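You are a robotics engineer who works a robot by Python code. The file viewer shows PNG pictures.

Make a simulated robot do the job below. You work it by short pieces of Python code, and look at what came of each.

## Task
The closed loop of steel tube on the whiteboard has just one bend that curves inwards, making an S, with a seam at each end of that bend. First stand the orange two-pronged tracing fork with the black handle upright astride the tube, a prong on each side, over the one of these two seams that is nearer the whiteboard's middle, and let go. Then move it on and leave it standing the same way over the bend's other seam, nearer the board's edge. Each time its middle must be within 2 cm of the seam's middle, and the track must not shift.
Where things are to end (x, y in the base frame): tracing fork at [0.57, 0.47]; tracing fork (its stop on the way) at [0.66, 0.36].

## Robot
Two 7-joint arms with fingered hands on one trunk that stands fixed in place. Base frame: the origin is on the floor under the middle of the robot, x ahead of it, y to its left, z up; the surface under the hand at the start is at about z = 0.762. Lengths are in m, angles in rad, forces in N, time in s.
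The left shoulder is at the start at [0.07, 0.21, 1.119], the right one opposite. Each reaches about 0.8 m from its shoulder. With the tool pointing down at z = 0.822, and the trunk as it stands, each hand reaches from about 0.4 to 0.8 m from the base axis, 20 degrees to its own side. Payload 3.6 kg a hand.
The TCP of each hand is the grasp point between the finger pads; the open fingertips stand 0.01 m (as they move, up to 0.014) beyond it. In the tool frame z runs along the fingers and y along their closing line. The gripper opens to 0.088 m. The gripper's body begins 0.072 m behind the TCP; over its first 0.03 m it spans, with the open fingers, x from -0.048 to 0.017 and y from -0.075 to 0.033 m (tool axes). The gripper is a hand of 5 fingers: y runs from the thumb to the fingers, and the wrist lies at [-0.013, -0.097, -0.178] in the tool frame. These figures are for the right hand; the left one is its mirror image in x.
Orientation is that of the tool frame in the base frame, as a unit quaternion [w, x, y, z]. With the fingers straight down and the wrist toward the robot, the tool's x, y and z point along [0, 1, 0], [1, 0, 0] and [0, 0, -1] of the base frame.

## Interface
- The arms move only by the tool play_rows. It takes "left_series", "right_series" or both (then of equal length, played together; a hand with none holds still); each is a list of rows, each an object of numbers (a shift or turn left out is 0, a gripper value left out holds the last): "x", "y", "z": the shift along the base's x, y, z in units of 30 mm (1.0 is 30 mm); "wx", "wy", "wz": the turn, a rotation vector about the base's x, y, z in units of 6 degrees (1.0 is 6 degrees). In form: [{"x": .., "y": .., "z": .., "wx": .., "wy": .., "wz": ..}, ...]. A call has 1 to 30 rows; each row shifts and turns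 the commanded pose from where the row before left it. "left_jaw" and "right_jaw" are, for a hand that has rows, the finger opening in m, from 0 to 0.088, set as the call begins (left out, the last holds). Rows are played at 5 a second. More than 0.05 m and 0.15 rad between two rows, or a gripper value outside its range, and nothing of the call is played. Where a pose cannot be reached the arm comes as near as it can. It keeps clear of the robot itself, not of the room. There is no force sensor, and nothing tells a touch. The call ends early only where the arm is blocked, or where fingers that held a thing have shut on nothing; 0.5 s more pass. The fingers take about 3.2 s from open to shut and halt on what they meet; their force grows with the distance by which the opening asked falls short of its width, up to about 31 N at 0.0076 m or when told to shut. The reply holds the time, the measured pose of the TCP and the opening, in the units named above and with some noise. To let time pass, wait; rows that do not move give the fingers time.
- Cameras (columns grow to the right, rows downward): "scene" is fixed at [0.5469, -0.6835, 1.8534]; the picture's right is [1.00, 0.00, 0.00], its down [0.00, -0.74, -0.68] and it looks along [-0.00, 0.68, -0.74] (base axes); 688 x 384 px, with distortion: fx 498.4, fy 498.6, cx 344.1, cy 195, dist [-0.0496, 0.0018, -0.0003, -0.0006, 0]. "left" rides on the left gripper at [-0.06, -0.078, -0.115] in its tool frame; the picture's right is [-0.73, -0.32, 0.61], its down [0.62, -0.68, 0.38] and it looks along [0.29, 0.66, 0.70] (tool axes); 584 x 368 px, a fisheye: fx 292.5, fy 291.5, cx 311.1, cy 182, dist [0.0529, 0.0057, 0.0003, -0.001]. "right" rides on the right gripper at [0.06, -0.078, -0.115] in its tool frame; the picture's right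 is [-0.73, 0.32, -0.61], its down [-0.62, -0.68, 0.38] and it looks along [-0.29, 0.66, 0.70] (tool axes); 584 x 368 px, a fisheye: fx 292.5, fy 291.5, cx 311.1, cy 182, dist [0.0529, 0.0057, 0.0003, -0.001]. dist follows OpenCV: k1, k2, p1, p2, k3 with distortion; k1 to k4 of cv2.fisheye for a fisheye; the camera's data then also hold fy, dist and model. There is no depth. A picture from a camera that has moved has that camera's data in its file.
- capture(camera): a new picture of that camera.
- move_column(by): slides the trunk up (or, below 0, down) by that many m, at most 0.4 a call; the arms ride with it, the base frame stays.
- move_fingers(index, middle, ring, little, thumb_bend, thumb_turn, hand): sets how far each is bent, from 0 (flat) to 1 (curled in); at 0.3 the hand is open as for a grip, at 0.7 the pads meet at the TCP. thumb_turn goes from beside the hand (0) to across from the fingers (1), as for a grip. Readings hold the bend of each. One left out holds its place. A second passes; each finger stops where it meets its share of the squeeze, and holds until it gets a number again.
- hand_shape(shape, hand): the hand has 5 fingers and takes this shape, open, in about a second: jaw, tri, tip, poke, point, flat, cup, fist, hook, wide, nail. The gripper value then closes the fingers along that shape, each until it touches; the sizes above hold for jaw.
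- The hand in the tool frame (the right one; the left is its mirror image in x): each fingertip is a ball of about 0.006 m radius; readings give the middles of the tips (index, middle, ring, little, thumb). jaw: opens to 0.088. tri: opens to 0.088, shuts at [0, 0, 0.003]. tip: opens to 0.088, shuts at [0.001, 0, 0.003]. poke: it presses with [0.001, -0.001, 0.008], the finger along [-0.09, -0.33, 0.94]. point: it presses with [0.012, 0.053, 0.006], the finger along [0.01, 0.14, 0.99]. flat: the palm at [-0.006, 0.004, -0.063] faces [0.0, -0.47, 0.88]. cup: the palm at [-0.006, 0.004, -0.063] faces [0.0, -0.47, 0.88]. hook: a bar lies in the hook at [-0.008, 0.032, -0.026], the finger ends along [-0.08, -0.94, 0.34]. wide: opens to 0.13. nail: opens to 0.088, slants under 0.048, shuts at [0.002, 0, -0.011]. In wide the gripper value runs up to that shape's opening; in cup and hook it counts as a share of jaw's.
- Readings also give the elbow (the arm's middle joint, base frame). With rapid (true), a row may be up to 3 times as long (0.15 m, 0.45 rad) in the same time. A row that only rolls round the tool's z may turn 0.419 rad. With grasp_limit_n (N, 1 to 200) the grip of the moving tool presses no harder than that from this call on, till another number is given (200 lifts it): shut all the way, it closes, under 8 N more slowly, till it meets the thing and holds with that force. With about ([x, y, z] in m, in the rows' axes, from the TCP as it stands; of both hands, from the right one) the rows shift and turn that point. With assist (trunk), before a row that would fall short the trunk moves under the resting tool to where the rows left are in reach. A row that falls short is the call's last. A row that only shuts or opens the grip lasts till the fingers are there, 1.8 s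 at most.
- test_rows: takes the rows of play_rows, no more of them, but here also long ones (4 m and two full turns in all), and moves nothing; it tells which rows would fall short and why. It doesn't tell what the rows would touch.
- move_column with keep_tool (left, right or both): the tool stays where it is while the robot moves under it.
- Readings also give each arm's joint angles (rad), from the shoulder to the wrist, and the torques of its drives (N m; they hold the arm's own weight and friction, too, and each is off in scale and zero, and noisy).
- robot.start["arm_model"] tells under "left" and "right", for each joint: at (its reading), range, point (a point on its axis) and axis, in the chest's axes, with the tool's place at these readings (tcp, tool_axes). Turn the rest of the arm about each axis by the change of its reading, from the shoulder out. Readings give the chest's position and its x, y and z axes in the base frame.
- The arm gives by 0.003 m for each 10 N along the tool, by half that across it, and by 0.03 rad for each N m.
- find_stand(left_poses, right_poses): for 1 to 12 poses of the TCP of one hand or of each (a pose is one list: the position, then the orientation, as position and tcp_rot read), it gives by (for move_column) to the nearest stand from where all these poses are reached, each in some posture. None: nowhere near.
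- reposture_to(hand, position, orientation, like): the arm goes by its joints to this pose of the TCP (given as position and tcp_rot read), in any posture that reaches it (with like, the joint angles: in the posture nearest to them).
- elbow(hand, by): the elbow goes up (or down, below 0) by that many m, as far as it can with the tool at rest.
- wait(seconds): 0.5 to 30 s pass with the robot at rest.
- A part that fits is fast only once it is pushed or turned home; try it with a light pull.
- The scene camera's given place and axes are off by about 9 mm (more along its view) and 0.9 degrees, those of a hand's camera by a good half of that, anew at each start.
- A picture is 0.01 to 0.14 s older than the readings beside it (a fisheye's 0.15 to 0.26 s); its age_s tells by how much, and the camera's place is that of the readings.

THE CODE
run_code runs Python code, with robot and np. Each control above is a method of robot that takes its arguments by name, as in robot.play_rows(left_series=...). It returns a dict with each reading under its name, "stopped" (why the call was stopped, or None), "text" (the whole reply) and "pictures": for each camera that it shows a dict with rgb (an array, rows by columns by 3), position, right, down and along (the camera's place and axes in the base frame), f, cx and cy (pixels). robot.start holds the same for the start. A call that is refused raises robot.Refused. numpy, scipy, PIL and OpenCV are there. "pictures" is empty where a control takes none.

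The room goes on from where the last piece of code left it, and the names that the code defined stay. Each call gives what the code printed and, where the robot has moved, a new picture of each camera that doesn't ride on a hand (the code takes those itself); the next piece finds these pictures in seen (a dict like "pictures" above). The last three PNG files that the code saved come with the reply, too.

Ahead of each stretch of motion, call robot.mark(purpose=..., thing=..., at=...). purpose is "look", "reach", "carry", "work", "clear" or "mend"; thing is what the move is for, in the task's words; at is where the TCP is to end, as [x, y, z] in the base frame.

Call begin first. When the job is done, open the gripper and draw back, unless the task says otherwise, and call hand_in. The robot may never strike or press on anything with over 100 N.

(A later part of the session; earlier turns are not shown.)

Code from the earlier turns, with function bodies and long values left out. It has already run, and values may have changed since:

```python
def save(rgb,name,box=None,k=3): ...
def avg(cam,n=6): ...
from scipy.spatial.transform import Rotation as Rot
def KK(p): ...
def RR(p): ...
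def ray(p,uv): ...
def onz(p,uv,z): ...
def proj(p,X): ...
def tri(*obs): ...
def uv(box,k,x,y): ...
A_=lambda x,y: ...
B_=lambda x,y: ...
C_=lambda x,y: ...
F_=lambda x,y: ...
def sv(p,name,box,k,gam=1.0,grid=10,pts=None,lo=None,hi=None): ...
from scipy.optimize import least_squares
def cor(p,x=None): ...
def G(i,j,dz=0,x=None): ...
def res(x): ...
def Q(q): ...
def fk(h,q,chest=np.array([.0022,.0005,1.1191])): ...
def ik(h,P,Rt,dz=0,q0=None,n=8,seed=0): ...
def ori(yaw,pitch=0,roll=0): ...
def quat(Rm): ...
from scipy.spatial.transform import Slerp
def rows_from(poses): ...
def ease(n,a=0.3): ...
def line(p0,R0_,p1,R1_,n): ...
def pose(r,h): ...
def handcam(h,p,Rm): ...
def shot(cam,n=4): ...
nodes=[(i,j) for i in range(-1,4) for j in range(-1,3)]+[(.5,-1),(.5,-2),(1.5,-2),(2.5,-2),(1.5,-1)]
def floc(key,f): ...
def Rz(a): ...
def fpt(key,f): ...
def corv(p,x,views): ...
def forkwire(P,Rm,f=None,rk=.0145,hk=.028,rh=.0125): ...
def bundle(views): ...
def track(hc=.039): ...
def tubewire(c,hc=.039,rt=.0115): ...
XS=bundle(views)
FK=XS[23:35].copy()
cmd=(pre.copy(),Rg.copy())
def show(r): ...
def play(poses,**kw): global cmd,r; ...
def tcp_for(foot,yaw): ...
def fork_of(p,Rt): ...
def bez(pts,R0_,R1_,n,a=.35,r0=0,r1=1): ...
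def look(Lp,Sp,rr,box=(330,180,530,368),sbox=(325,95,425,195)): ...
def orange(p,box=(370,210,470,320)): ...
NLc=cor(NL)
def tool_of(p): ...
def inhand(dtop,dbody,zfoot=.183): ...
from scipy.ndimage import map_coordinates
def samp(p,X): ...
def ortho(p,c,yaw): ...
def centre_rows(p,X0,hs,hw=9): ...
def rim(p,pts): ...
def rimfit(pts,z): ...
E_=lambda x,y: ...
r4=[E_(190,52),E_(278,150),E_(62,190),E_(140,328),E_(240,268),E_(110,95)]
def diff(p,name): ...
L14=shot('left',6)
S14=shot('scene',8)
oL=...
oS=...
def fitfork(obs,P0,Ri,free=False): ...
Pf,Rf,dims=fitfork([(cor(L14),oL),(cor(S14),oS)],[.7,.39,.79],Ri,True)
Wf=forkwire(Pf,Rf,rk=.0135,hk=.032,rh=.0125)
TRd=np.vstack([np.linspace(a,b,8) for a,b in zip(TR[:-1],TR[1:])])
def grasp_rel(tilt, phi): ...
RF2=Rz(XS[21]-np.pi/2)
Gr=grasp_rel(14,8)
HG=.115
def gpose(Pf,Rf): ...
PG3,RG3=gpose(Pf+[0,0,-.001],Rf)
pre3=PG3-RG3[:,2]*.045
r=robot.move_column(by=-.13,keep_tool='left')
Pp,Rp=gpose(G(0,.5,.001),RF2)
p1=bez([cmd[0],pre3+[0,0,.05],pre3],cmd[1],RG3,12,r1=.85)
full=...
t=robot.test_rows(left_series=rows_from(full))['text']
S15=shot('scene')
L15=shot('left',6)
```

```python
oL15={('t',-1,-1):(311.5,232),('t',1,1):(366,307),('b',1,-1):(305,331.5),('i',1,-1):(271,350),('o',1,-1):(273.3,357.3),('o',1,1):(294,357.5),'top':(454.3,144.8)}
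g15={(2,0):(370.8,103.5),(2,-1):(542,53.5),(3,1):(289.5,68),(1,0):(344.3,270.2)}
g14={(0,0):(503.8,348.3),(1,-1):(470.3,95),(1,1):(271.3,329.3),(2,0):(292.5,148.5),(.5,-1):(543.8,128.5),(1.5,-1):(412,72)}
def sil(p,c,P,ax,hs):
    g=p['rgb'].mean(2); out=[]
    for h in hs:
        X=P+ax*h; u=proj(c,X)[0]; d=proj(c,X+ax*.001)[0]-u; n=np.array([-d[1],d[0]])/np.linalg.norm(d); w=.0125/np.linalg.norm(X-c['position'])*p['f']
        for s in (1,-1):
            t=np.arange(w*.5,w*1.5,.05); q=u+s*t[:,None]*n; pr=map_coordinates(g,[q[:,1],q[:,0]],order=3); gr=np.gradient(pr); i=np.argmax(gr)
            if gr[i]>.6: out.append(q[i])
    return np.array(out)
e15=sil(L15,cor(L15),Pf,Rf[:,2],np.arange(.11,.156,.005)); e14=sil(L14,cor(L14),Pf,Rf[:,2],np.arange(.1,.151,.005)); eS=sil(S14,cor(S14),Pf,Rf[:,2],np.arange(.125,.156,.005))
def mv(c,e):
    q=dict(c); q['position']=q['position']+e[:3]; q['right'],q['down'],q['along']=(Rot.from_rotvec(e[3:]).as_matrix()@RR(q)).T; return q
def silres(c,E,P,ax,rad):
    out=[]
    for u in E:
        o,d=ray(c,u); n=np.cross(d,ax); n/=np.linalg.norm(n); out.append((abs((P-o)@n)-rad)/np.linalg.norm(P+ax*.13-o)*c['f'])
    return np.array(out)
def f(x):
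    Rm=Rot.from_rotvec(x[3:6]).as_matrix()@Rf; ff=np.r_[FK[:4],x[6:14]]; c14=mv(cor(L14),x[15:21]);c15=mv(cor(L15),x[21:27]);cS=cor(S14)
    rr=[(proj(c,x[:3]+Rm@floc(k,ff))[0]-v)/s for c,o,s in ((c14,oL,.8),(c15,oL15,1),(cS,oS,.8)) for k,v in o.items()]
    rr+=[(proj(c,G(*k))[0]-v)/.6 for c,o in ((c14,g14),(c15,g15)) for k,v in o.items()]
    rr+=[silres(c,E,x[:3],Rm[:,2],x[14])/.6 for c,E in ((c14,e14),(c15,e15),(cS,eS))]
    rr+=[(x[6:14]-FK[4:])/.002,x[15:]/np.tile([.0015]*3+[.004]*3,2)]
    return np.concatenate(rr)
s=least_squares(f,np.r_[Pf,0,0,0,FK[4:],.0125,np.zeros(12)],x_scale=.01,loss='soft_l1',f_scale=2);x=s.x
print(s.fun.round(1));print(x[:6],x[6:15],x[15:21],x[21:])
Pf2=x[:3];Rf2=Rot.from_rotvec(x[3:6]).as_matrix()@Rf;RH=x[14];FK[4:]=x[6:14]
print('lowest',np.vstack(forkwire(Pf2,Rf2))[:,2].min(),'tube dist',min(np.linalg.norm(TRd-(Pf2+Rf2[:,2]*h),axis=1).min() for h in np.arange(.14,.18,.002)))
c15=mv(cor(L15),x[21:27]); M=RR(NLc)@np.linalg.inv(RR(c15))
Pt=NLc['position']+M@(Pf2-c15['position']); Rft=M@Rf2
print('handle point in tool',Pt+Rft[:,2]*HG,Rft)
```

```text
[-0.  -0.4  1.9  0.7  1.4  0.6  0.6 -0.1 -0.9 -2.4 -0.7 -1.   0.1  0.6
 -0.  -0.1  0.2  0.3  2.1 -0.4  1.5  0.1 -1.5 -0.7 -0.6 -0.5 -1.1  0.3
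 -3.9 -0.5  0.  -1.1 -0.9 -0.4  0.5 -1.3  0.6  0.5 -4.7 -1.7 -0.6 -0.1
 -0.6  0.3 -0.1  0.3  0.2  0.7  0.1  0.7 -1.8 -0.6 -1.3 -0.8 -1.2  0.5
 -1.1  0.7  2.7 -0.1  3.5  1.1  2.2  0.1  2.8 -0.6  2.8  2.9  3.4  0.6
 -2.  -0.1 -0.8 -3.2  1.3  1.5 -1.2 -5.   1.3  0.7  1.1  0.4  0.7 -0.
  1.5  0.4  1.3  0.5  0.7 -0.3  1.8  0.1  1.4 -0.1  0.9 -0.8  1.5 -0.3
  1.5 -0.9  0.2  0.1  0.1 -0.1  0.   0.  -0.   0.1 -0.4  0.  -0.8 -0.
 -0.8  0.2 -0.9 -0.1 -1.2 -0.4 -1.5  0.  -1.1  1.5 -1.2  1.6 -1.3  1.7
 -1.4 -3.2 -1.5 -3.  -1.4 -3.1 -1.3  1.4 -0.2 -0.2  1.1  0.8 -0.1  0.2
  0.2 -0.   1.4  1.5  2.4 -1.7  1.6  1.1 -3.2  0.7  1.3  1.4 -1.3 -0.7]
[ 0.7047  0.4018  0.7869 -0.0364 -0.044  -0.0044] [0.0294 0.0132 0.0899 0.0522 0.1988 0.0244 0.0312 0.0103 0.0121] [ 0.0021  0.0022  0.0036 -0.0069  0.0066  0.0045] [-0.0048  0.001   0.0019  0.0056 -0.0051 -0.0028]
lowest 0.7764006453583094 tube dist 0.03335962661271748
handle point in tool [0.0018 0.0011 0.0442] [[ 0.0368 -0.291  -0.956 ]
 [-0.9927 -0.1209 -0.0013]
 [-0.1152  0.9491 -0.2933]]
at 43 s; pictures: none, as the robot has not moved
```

```python
S15=shot('scene',10);L15b=shot('left',8)
a=S14['rgb']/S14['rgb'][200:300,400:480].mean();b=S15['rgb']/S15['rgb'][200:300,400:480].mean()
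save(np.clip(128+(b-a).mean(2)*400,0,255),'a.png',(365,140,460,210),10)
def fit1(p,o,g,E,P0,R0_,so=1.,rad=.0121):
    def f(x):
        Rm=Rot.from_rotvec(x[3:6]).as_matrix()@R0_; c=mv(cor(p),x[6:12])
        rr=[(proj(c,x[:3]+Rm@floc(k,FK))[0]-v)/so for k,v in o.items()]
        rr+=[(proj(c,G(*k))[0]-v)/.6 for k,v in g.items()]
        rr+=[silres(c,E,x[:3],Rm[:,2],x[12])/1.0,[(x[12]-rad)/.0005]]
        rr+=[x[6:12]/(np.array([.0015]*3+[.004]*3) if g else 1e-5)]
        rr+=[[((x[:3]+Rm@floc(('o',s,1),FK))[2]-XS[20])/.0005 for s in (1,-1)]]
        D=TRd[-250:]-x[:3]; rr+=[[(np.linalg.norm(np.cross(D[D@Rm[:,2]>.12],Rm[:,2]),axis=1).min()-.0235)/.001]]
        return np.concatenate(rr)
    s=least_squares(f,np.r_[P0,np.zeros(9),rad],x_scale=.01);x=s.x;Rm=Rot.from_rotvec(x[3:6]).as_matrix()@R0_
    print(s.fun.round(1));print('P',x[:3],'axis',Rm[:,2],'grip',x[:3]+Rm[:,2]*HG,x[6:])
    return x[:3],Rm,mv(cor(p),x[6:12])
FK[4:]=dims
A14=fit1(L14,oL,g14,e14,Pf,Rf);A15=fit1(L15,oL15,g15,e15,Pf,Rf);AS=fit1(S14,oS,{},eS,Pf,Rf,.6)
sv(L15b,'b.png',(200,40,584,368),3,grid=20,gam=.6,lo=0,hi=255,pts=[proj(A15[2],w) for w in forkwire(*A15[:2],rk=.0135,hk=.032,rh=.0125)]+tubewire(A15[2]))
```

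```text
[ 0.   0.5  0.7  0.5  0.2  0.1  0.1  0.1 -0.5 -0.5 -0.4  0.2 -0.3  0.
 -0.2 -0.5  0.3  0.8  0.2 -1.2 -0.4 -0.8 -0.2  0.8  0.   0.5 -0.2 -0.9
 -0.1  0.7  0.3 -0.1  0.   0.1 -0.3 -0.4  0.2  0.3  0.1  0.2 -0.2 -0.
  0.3  0.3  0.1  0.4 -0.3 -0.   0.4  0.3  0.1  0.2 -0.2 -0.2  0.1  0.2
  0.  -0.1  1.  -0.5  0.   0.3 -0.6  0.3  0.4  0.3 -0.1  0.7]
P [0.7033 0.4004 0.7871] axis [ 0.3804 -0.8705  0.3122] grip [0.747  0.3003 0.823 ] [-0.0008  0.      0.0004 -0.0023  0.0011  0.0017  0.0126]
[ 0.   0.7  0.5 -1.8 -1.6 -1.5  0.2  0.3 -0.5  0.6  0.4  0.2 -0.4  0.
 -1.8  0.9  1.9 -1.   0.3  0.5 -1.1 -0.6 -0.2  0.3 -0.1  0.2 -0.   0.3
  0.1  0.3 -0.   0.2 -0.1  0.2 -0.   0.3  0.   0.1 -0.  -0.1 -0.1  0.2
  1.2 -0.8  1.2  2.   0.5  0.1 -0.2 -0.3  0.4  0.9]
P [0.7048 0.4026 0.787 ] axis [ 0.4291 -0.8496  0.3067] grip [0.7542 0.3049 0.8223] [-0.0011  0.0017  0.003   0.0019  0.0003 -0.0008  0.0127]
[-0.2  1.4 -0.  -0.8 -0.1 -0.4 -0.4 -0.5 -0.1  0.  -0.6 -0.1  0.2  0.
  0.2 -0.3  0.3  1.  -0.1  1.2 -0.   0.6 -0.1  0.7 -0.1  0.8 -0.2 -2.2
 -0.2 -2.1 -0.2 -2.1 -0.2  0.6 -0.8  0.  -0.  -0.  -0.   0.  -0.  -0.6
  0.3  0.8]
P [0.7049 0.4041 0.787 ] axis [ 0.4181 -0.8557  0.3049] grip [0.753  0.3057 0.822 ] [ 0.     -0.     -0.     -0.      0.     -0.      0.0117]
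at 43 s; pictures: a.png, b.png
```

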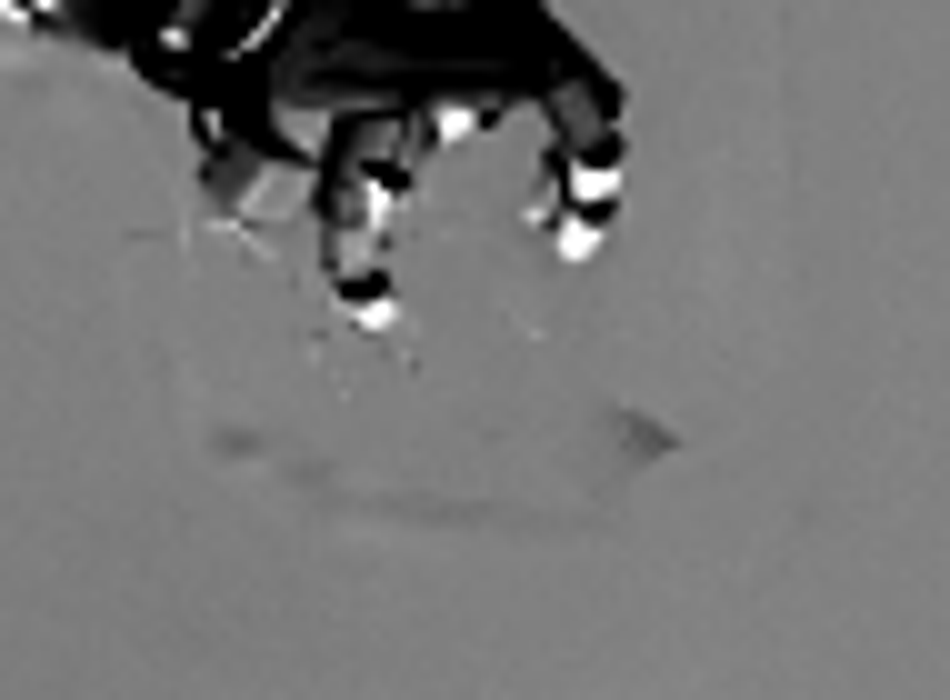

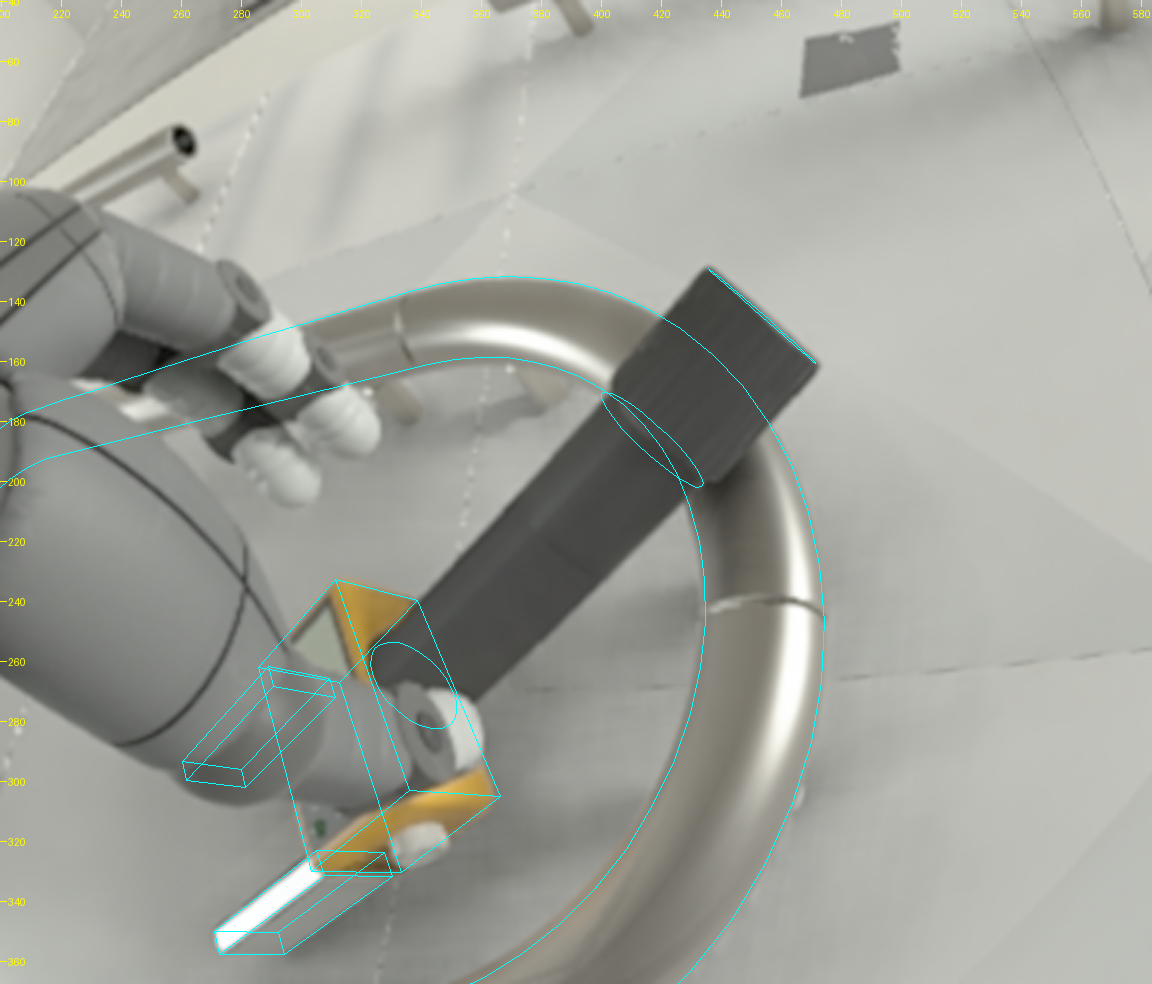

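```python
def to_tool(A):
    M=RR(NLc)@np.linalg.inv(RR(A[2])); return NLc['position']+M@(A[0]-A[2]['position']),Rot.from_matrix(M@A[1]).as_matrix()
Pt,Rft=to_tool(A15); print(Pt+Rft[:,2]*HG)
Pc,Rc=cmd[0]+cmd[1]@Pt,cmd[1]@Rft
RG3=Rc@Gr; PG3=Pc+Rc[:,2]*HG-RG3@np.array([0,0,.0025]); print(PG3,cmd[0])
robot.mark(purpose='mend',thing='tracing fork',at=PG3.tolist())
play(bez([cmd[0],PG3-RG3[:,2]*.035,PG3-RG3[:,2]*.025,PG3],cmd[1],RG3,7,r1=.5))
S16=shot('scene',8);L16=shot('left',6); r16=r
Wf=forkwire(*A15[:2],rk=.0135,hk=.032,rh=.0125)
T=Q(r['left_tcp_rot']).apply(r['left_fingertips'])+r['left_position']
sv(L16,'a.png',(200,40,584,368),3,grid=20,gam=.6,lo=0,hi=255,pts=[proj(cor(L16),w) for w in Wf]+tubewire(cor(L16))+list(proj(NLc,r['left_fingertips']))+list(proj(cor(L16),[G(*n) for n in nodes])))
sv(S16,'b.png',(365,130,460,210),11,gam=.7,pts=list(proj(cor(S16),T)))
print(tool_of(L16)[0])
```

```text
[0.0014 0.0053 0.0517]
[0.7527 0.3045 0.8217] [0.7407 0.3015 0.8697]
t 45.1
stopped None
left_position [0.7532, 0.3024, 0.8215]
left_tcp_rot [0.065, 0.506, 0.859, 0.039]
left_grip_width 0.046
left_bend [0.49, 0.49, 0.95, 0.96, 0.48, 1.0]
left_fingertips [[-0.0077, 0.0292, 0.0045], [0.0072, 0.0291, 0.0034], [0.0202, -0.0066, -0.0459], [0.0307, -0.0071, -0.0518], [0.0003, -0.0301, 0.0037]]
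left_joint angles [1.435, 0.37, -2.018, 0.618, 1.15, -0.654, 1.236]
left_joint torques [16.64, 1.94, 1.98, -1.5, -0.28, 0.23, 0.12]
cmd [0.7527 0.3045 0.8217] [0.066 0.505 0.859 0.042]
[0.7544 0.3015 0.8223]
at 45 s; pictures: scene, a.png, b.png
```

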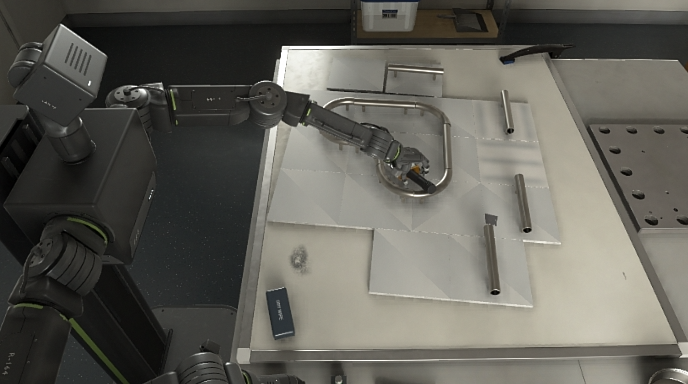

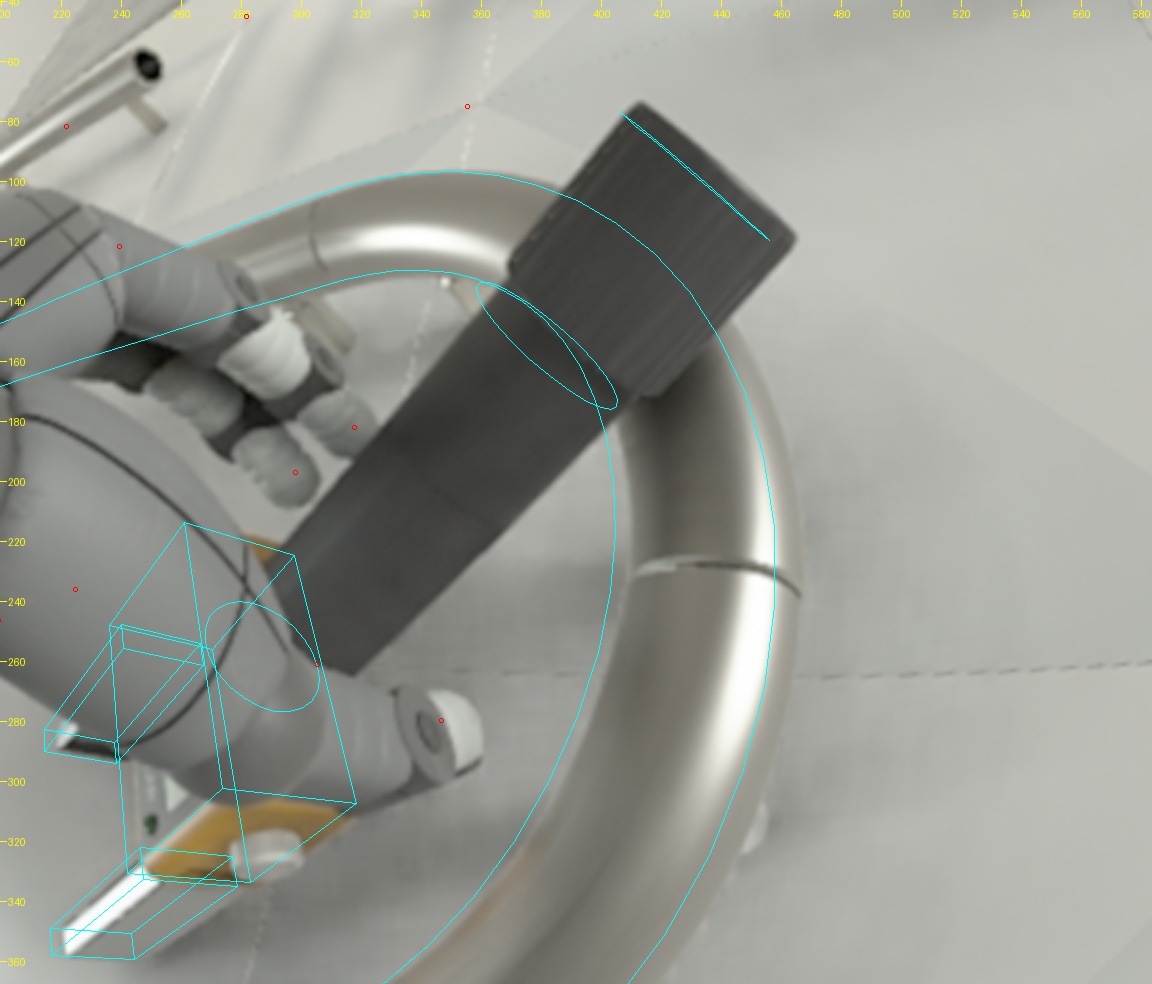

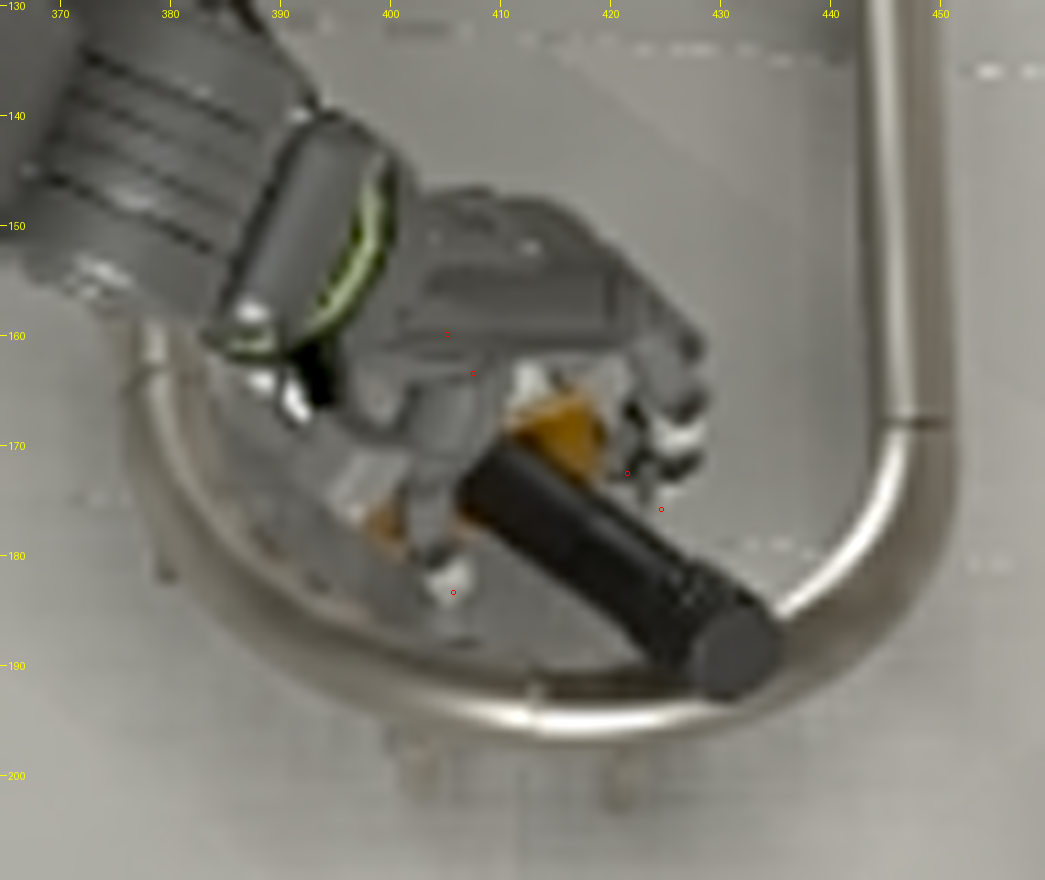

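```python
U=lambda x,y:uv((200,40),3,x,y)
o16={'top':U(719,169),('i',1,-1):U(62,932),('o',1,-1):U(66,956),('b',1,-1):U(150,878),('i',-1,-1):U(58,752)}
g16={(2,0):U(484,104),(3,1):U(252,14)}
e16=sil(L16,cor(L16),A15[0],A15[1][:,2],np.arange(.11,.156,.005))
A16=fit1(L16,o16,g16,e16,*A15[:2])
Pt,Rft=to_tool(A16); print(Pt+Rft[:,2]*HG,Rft)
sv(L16,'a.png',(200,40,584,368),3,grid=20,gam=.6,lo=0,hi=255,pts=[proj(A16[2],w) for w in forkwire(*A16[:2],rk=.0135,hk=.032,rh=.0125)]+tubewire(A16[2]))
for t in np.array(r['left_fingertips'])[[0,1,4]]: print('tip in fork frame',Rft.T@(t-Pt))
# thumb tip triangulated: scene + hand camera
print(tri((cor(S16),(405.2,182.5)),(A16[2],proj(NLc,r['left_fingertips'])[4])))
M=RR(A16[2])@np.linalg.inv(RR(NLc)); print(A16[2]['position']+M@(np.array(r['left_fingertips'][4])-NLc['position']))
# knob radius check in the first grip
print([rimfit(r4,z) for z in (-.011,-.013)])
```

```text
[-0.7 -0.6  0.8 -0.5  0.1  0.7 -1.4 -1.7 -0.9  0.2 -1.9 -0.1  1.2 -0.
 -0.2  0.5 -0.4  0.5 -0.4  0.1 -0.1  0.2 -0.2  0.1  0.   0.3  0.2  0.2
 -0.   0.1  0.2  0.1  0.2  0.1  1.5  0.3  2.4  0.5  0.6 -0.1  0.8 -0.5
  0.5  0.6]
P [0.7052 0.4029 0.7871] axis [ 0.4386 -0.8458  0.3038] grip [0.7557 0.3056 0.822 ] [ 0.0005  0.0035  0.0007  0.0026 -0.0005  0.003   0.0129]
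[-0.0002  0.0007  0.0014] [[ 0.0231 -0.2334 -0.9721]
 [-0.9911 -0.133   0.0084]
 [-0.1313  0.9632 -0.2344]]
tip in fork frame [-0.0288  0.001   0.1218]
tip in fork frame [-0.0283 -0.0035  0.1075]
tip in fork frame [0.0302 0.0062 0.1137]
(array([0.7266, 0.2876, 0.8194]), [np.float64(0.0014751029262104365), np.float64(0.0014751029262106163)])
[0.7292 0.2911 0.8154]
[array([ 0.0002, -0.0004,  0.0136]), array([-0.0009, -0.0019,  0.0133])]
at 45 s; pictures: a.png
```

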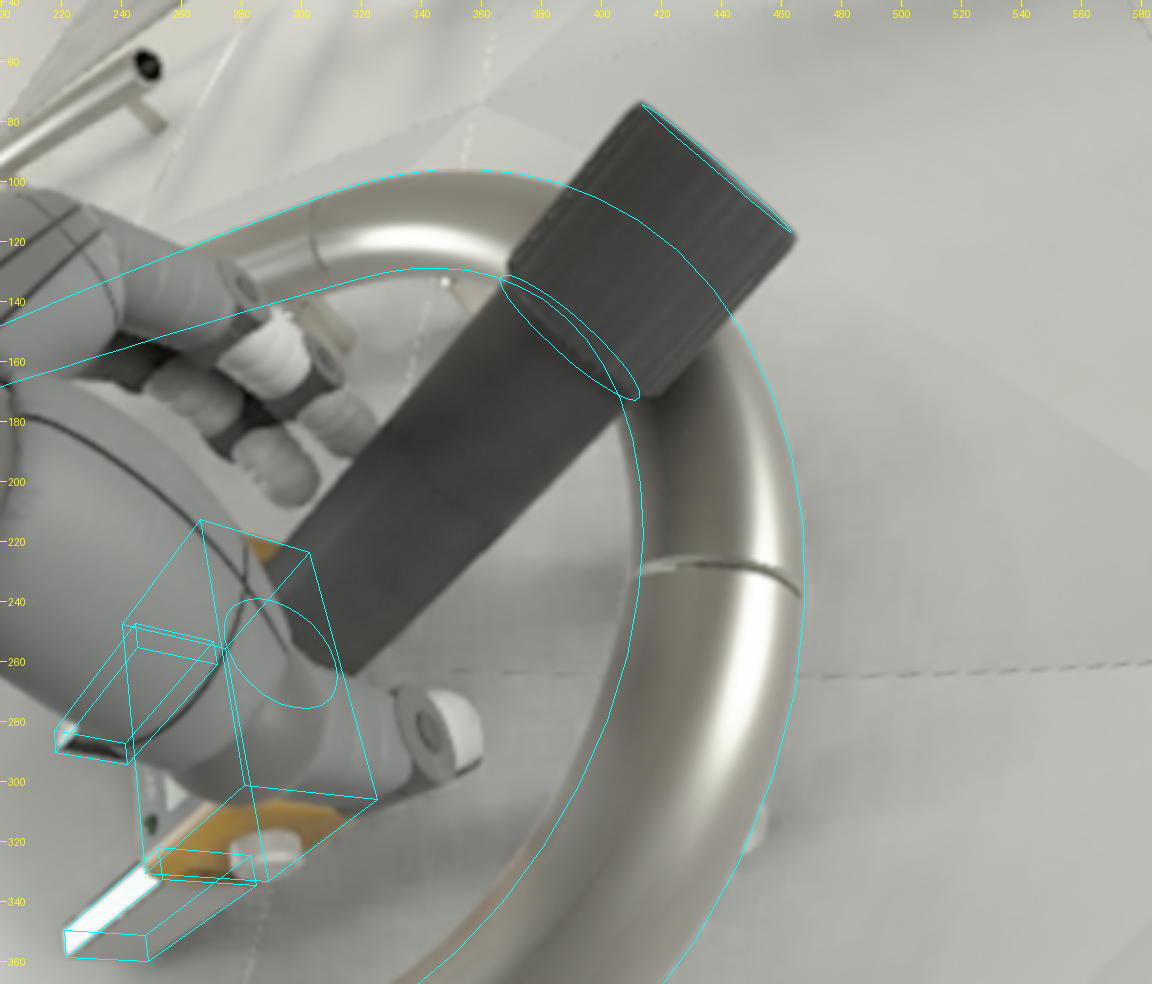

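```python
robot.mark(purpose='mend',thing='tracing fork',at=cmd[0].tolist())
play([cmd]*7,left_jaw=.016,grasp_limit_n=20)
S17=shot('scene',6);L17=shot('left',3);L17=shot('left',6); r17=r
Wt=forkwire(Pt,Rft,rk=.014,hk=.032,rh=.0128)
sv(L17,'a.png',(200,40,584,368),3,grid=20,gam=.6,lo=0,hi=255,pts=[proj(NLc,w) for w in Wt]+tubewire(A16[2]))
sv(S17,'b.png',(365,130,460,210),11,gam=.7)
```

```text
t 47.6
stopped None
left_position [0.7535, 0.3033, 0.8219]
left_tcp_rot [0.066, 0.506, 0.859, 0.04]
left_grip_width 0.0202
left_bend [0.61, 0.6, 1.0, 1.0, 0.59, 1.0]
left_fingertips [[-0.0084, 0.0158, 0.0032], [0.0073, 0.0174, 0.0029], [0.0215, -0.0056, -0.0537], [0.0312, -0.0049, -0.0596], [0.0002, -0.0182, 0.0029]]
left_joint angles [1.435, 0.374, -2.018, 0.621, 1.147, -0.653, 1.239]
left_joint torques [16.15, 0.6, 2.2, -1.77, -0.18, 0.27, 0.05]
cmd [0.7527 0.3045 0.8217] [0.066 0.505 0.859 0.042]
at 48 s; pictures: scene, a.png, b.png
```

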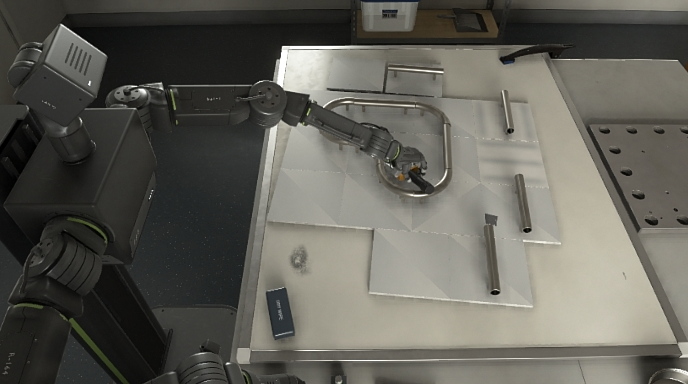

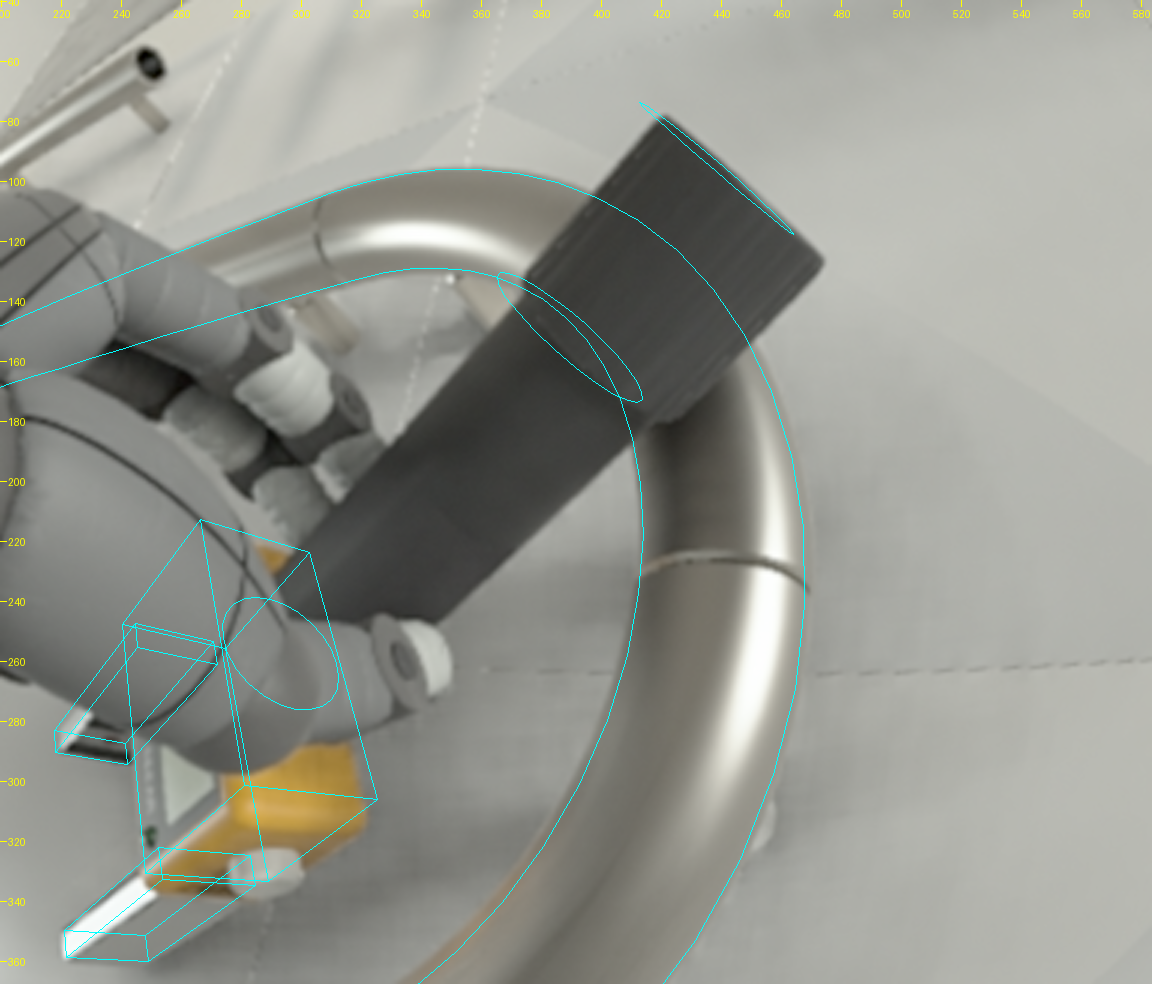

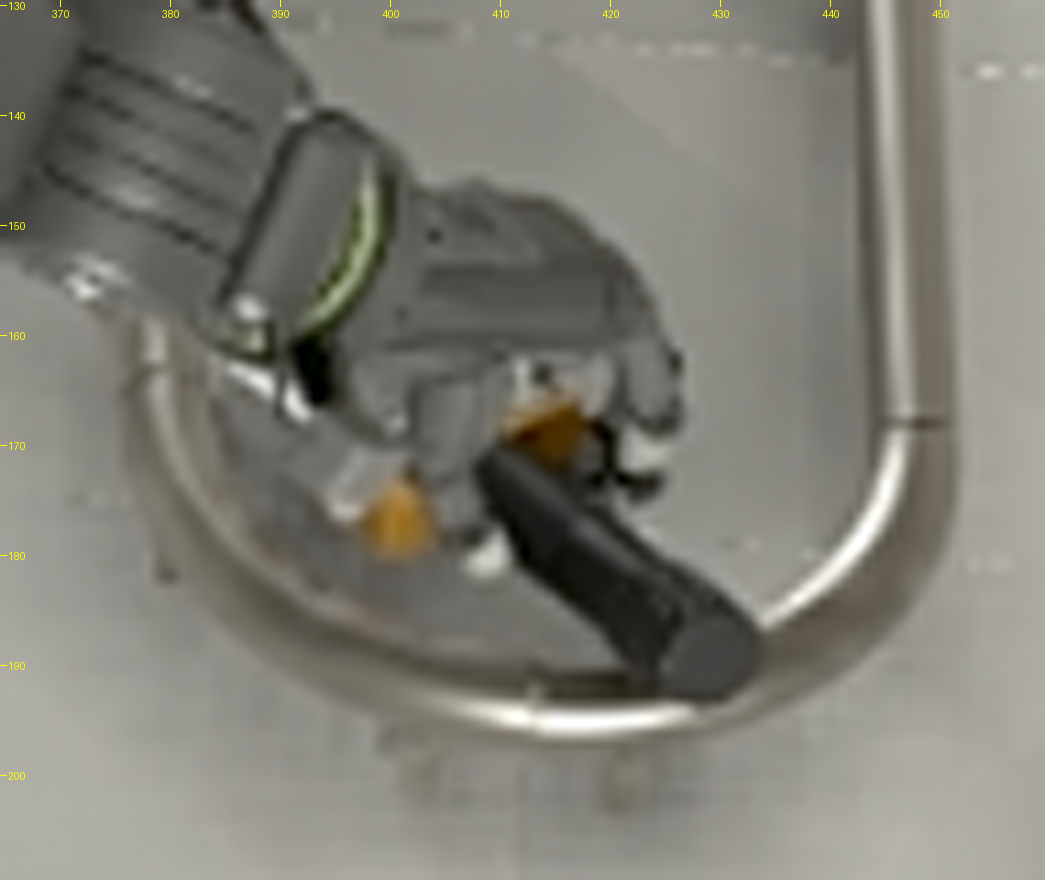

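```python
OFF,RF=Pt.copy(),Rft.copy()
T2,RT2=tcp_for(G(0,.5,.001),XS[21]-np.pi/2)
sl=Slerp([0,1],Rot.from_matrix([cmd[1],RT2])); print(np.degrees(Rot.from_matrix(RT2@cmd[1].T).magnitude()))
PL=cmd[0]+[-.010,.012,.05]
path=bez([cmd[0],cmd[0]+[0,0,.025],PL],cmd[1],sl(.17).as_matrix(),7,r0=.15)
def clear(path):
    for p,Rt in path:
        Wp=np.vstack([np.linspace(a,b,6) for w in forkwire(*fork_of(p,Rt)) for a,b in zip(w[:-1],w[1:])])
        hb=np.array([[x,y,z] for x in (-.02,.015,.048) for y in np.linspace(-.075,.04,6) for z in np.linspace(-.11,-.03,4)])@Rt.T+p
        wr=p+Rt@[.013,-.097,-.178]
        dm=lambda A:round(np.linalg.norm(A[:,None]-TRd[None,::2],axis=2).min()-.0115,3)
        print(p.round(3),'fork low',round(Wp[:,2].min()-XS[20],3),'fork-tube',dm(Wp),'hand-tube',dm(hb),'wrist',wr.round(3),dm(wr[None]))
clear(path)
robot.mark(purpose='mend',thing='tracing fork',at=PL.tolist())
play(path)
S18=shot('scene',6);L18=shot('left',3);L18=shot('left',6); r18=r
sv(L18,'a.png',(200,40,584,368),3,grid=20,gam=.6,lo=0,hi=255,pts=[proj(NLc,w) for w in Wt])
sv(S18,'b.png',(355,120,450,200),11,gam=.7)
```

```text
89.04357265877216
[0.753 0.304 0.822] fork low -0.001 fork-tube -0.003 hand-tube 0.01 wrist [0.635 0.268 0.983] 0.161
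[0.753 0.305 0.825] fork low 0.002 fork-tube -0.0 hand-tube 0.013 wrist [0.635 0.268 0.986] 0.164
[0.752 0.305 0.833] fork low 0.008 fork-tube 0.009 hand-tube 0.02 wrist [0.633 0.269 0.993] 0.171
[0.751 0.307 0.843] fork low 0.013 fork-tube 0.006 hand-tube 0.026 wrist [0.626 0.271 0.999] 0.178
[0.749 0.309 0.853] fork low 0.017 fork-tube 0.002 hand-tube 0.032 wrist [0.619 0.273 1.005] 0.185
[0.746 0.312 0.862] fork low 0.021 fork-tube -0.002 hand-tube 0.038 wrist [0.611 0.277 1.009] 0.191
[0.744 0.315 0.869] fork low 0.024 fork-tube -0.004 hand-tube 0.043 wrist [0.605 0.279 1.013] 0.195
[0.743 0.316 0.872] fork low 0.026 fork-tube -0.004 hand-tube 0.044 wrist [0.602 0.281 1.014] 0.197
t 49.6
stopped None
left_position [0.7417, 0.3152, 0.872]
left_tcp_rot [0.172, 0.432, 0.884, 0.038]
left_grip_width 0.0201
left_bend [0.61, 0.61, 1.0, 1.0, 0.59, 1.0]
left_fingertips [[-0.0084, 0.0158, 0.0032], [0.0073, 0.0174, 0.0029], [0.0213, -0.0042, -0.0549], [0.0312, -0.0049, -0.0596], [0.0002, -0.0182, 0.0029]]
left_joint angles [1.588, 0.579, -2.091, 1.044, 0.819, -0.717, 1.831]
left_joint torques [17.22, 0.98, 4.22, -1.45, -0.56, 0.11, 0.11]
cmd [0.7427 0.3165 0.8717] [0.173 0.432 0.884 0.038]
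at 50 s; pictures: scene, a.png, b.png
```

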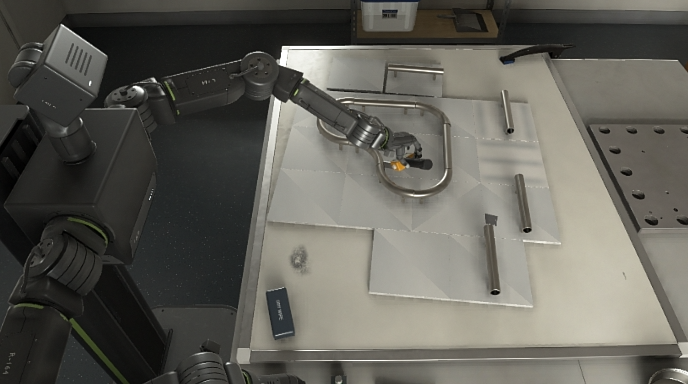

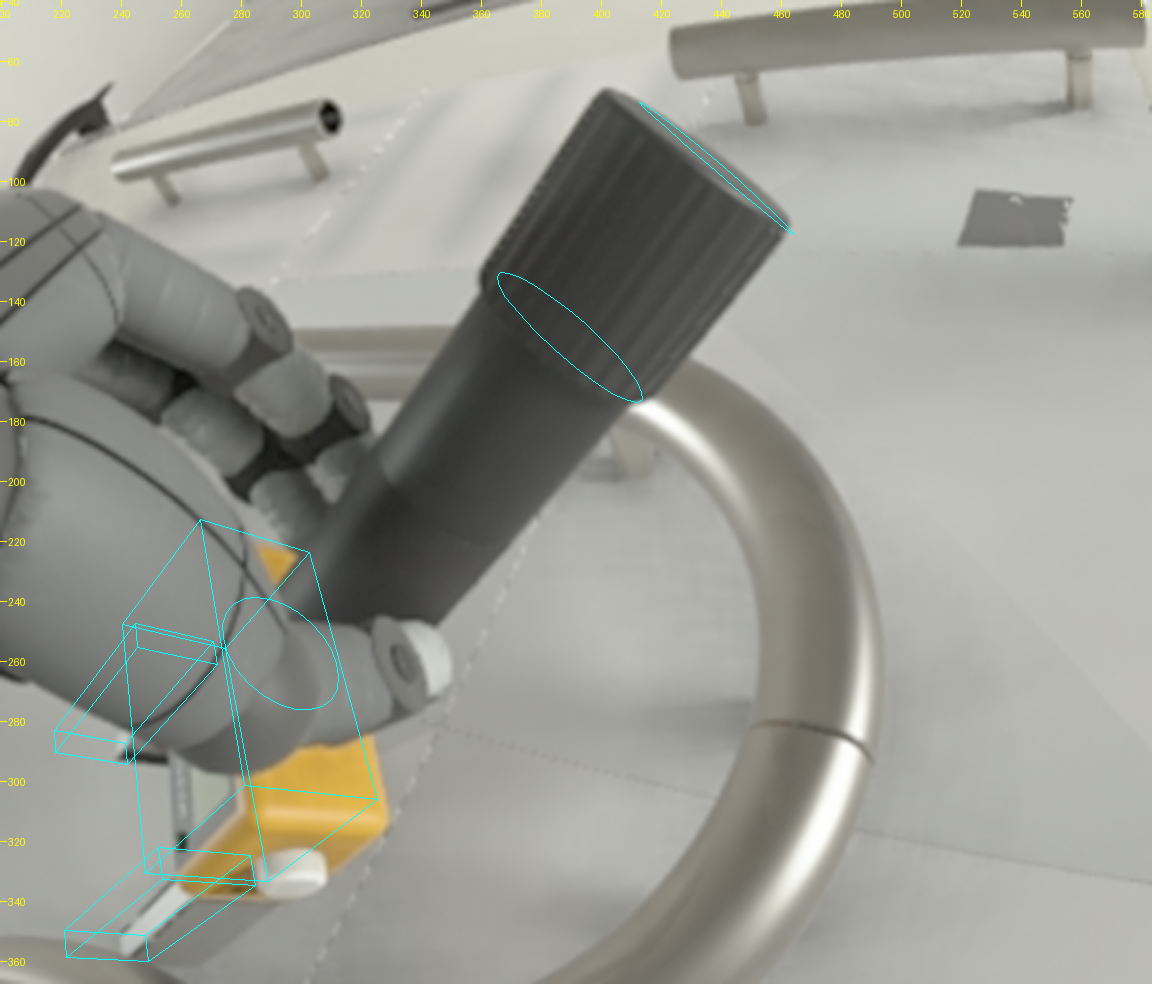

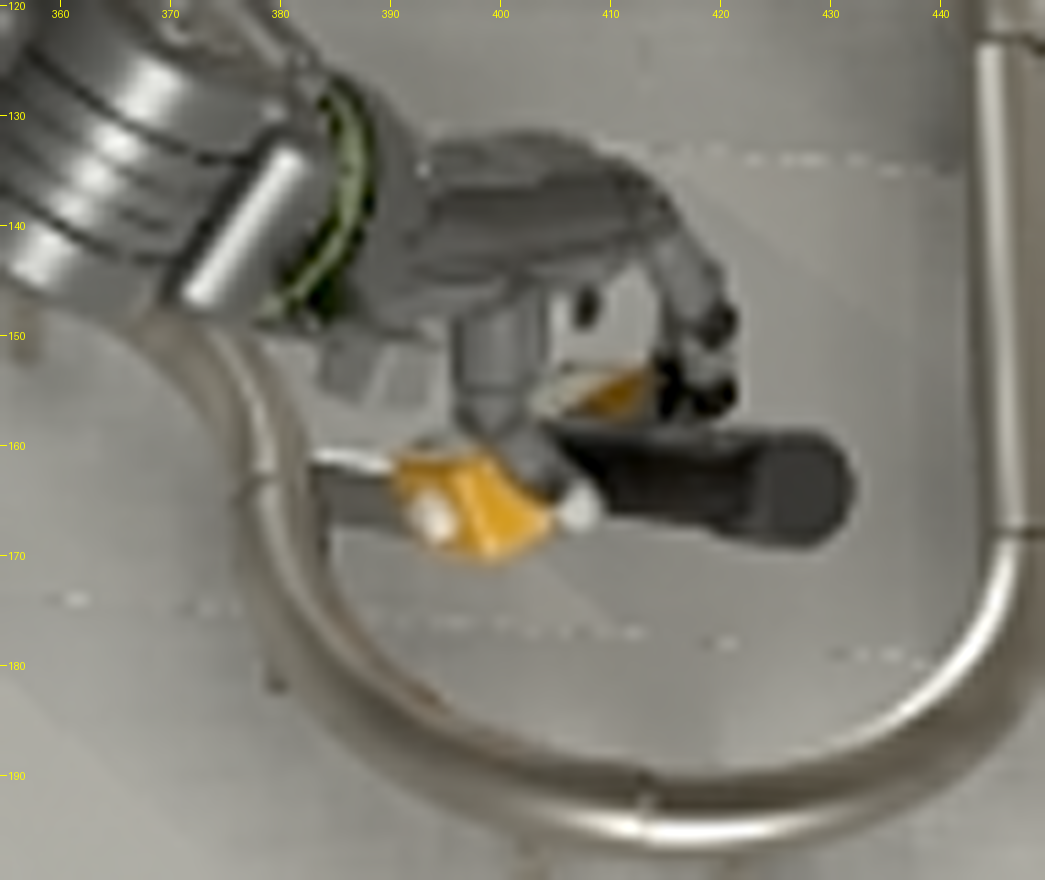

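```python
def fit_hand(p,o,P0,R0_,hs_=np.arange(.125,.161,.005),Sp=None,oS_=None,rad=.0129):
    P,Rm=P0,R0_
    for it in range(3):
        E=sil(p,NLc,P,Rm[:,2],hs_) if it else []
        tp,tR=tool_of(p)
        def f(x):
            Rn=Rot.from_rotvec(x[3:6]).as_matrix()@R0_
            rr=[(proj(NLc,x[:3]+Rn@floc(k,FK))[0]-v)/1. for k,v in o.items()]
            rr+=[silres(NLc,E,x[:3],Rn[:,2],rad)/1.0]
            rr+=[(x[:3]+Rn[:,2]*HG-[0,-.0008,.001])/[.003,.001,.002],x[6:]/.0025]
            if Sp is not None: rr+=[(proj(cor(Sp),tp+x[6:]+tR@(x[:3]+Rn@floc(k,FK)))[0]-v)/.6 for k,v in oS_.items()]
            return np.concatenate(rr)
        s=least_squares(f,np.r_[P0,np.zeros(6)],x_scale=.01);x=s.x;P=x[:3];Rm=Rot.from_rotvec(x[3:6]).as_matrix()@R0_
    print(s.fun.round(1));print('grip pt',P+Rm[:,2]*HG,'rot change',np.degrees(x[3:6]),x[6:]);print(Rm)
    return P,Rm
o18={'top':U(699,158),('i',1,-1):U(121,934),('o',1,-1):U(124,954),('b',1,-1):U(184,891),('i',-1,-1):U(119,757),('o',-1,-1):U(117,739)}
OFF,RF=fit_hand(L18,o18,Pt,Rft,Sp=S18,oS_={'top':(427.7,164),('t',1,1):(399.3,170.8),('o',1,-1):(382.5,161.5)})
Wt=forkwire(OFF,RF,rk=.014,hk=.032,rh=.0128)
sv(L18,'a.png',(200,40,584,368),3,grid=20,gam=.6,lo=0,hi=255,pts=[proj(NLc,w) for w in Wt]+tubewire(cor(L18)))
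diff(S18,'b.png')
T2,RT2=tcp_for(G(0,.5,.001),XS[21]-np.pi/2); print(T2,RT2)
A2=T2+[0,0,.075]
path=bez([cmd[0],cmd[0]+[.025,0,.09],cmd[0]+[-.04,.05,.14],A2+[.03,-.02,.04],A2],cmd[1],RT2,22,r0=.1,r1=.8,a=.25)
clear(path)
print(robot.test_rows(left_series=rows_from(path+[(T2,RT2),(T2-RT2[:,2]*.08,RT2)]))['text'])
```

```text
[-1.3 -0.6  0.9 -0.7  0.4  1.5 -1.  -2.  -0.8  0.4 -0.3 -0.8 -0.1  0.5
 -0.  -0.  -0.1  0.3  0.1  0.2 -0.2 -0.1 -0.2  0.1  0.   0.5  0.  -2.4
  0.3 -0.5  0.4  0.3  0.   0.6  0.9 -0.1 -0.6 -0.1]
grip pt [ 0.0001 -0.0032  0.0016] rot change [ 1.4946 -8.1388  1.8038] [-0.0013  0.0011  0.0008]
[[ 0.0743 -0.3624 -0.929 ]
 [-0.9859 -0.167  -0.0137]
 [-0.1502  0.9169 -0.3697]]
[0.5658 0.4704 0.8938] [[-0.3684 -0.0573  0.9279]
 [-0.0339  0.9983  0.0482]
 [-0.929  -0.0137 -0.3697]]
[0.743 0.316 0.872] fork low 0.013 fork-tube 0.003 hand-tube 0.044 wrist [0.602 0.281 1.014] 0.197
[0.743 0.316 0.874] fork low 0.015 fork-tube 0.002 hand-tube 0.047 wrist [0.603 0.281 1.017] 0.2
[0.745 0.317 0.882] fork low 0.023 fork-tube 0.002 hand-tube 0.054 wrist [0.605 0.281 1.024] 0.206
[0.747 0.318 0.893] fork low 0.034 fork-tube 0.007 hand-tube 0.065 wrist [0.606 0.282 1.035] 0.216
[0.747 0.32  0.908] fork low 0.047 fork-tube 0.013 hand-tube 0.078 wrist [0.605 0.283 1.048] 0.229
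[0.745 0.324 0.924] fork low 0.057 fork-tube 0.018 hand-tube 0.089 wrist [0.598 0.285 1.058] 0.24
[0.74  0.33  0.939] fork low 0.067 fork-tube 0.023 hand-tube 0.1 wrist [0.587 0.288 1.066] 0.25
[0.733 0.338 0.953] fork low 0.075 fork-tube 0.028 hand-tube 0.11 wrist [0.575 0.292 1.072] 0.259
[0.723 0.347 0.965] fork low 0.082 fork-tube 0.033 hand-tube 0.118 wrist [0.561 0.297 1.076] 0.267
[0.712 0.357 0.974] fork low 0.087 fork-tube 0.037 hand-tube 0.125 wrist [0.546 0.301 1.078] 0.274
[0.699 0.367 0.981] fork low 0.091 fork-tube 0.041 hand-tube 0.131 wrist [0.532 0.306 1.078] 0.279
[0.687 0.378 0.987] fork low 0.094 fork-tube 0.044 hand-tube 0.136 wrist [0.517 0.31  1.076] 0.284
[0.673 0.389 0.991] fork low 0.097 fork-tube 0.047 hand-tube 0.141 wrist [0.503 0.315 1.073] 0.288
[0.66  0.399 0.994] fork low 0.098 fork-tube 0.05 hand-tube 0.145 wrist [0.489 0.319 1.069] 0.29
[0.646 0.41  0.995] fork low 0.1 fork-tube 0.052 hand-tube 0.144 wrist [0.476 0.322 1.064] 0.286
[0.632 0.421 0.995] fork low 0.1 fork-tube 0.053 hand-tube 0.14 wrist [0.464 0.326 1.058] 0.282
[0.618 0.432 0.994] fork low 0.1 fork-tube 0.052 hand-tube 0.134 wrist [0.452 0.329 1.051] 0.278
[0.604 0.442 0.991] fork low 0.099 fork-tube 0.048 hand-tube 0.13 wrist [0.44  0.336 1.046] 0.274
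[0.591 0.452 0.987] fork low 0.094 fork-tube 0.045 hand-tube 0.126 wrist [0.427 0.346 1.042] 0.27
[0.58  0.46  0.981] fork low 0.089 fork-tube 0.041 hand-tube 0.12 wrist [0.416 0.354 1.037] 0.265
[0.572 0.466 0.976] fork low 0.083 fork-tube 0.037 hand-tube 0.114 wrist [0.408 0.36  1.031] 0.261
[0.567 0.469 0.971] fork low 0.078 fork-tube 0.034 hand-tube 0.109 wrist [0.403 0.364 1.026] 0.258
[0.566 0.47  0.969] fork low 0.076 fork-tube 0.032 hand-tube 0.107 wrist [0.401 0.365 1.024] 0.256
every row is in reach
left fingertips at the last pose, as now bent (base frame): [[0.497, 0.482, 0.93], [0.491, 0.482, 0.916], [0.434, 0.458, 0.924], [0.426, 0.457, 0.916], [0.495, 0.448, 0.923]]
at 50 s; pictures: scene, a.png, b.png
```

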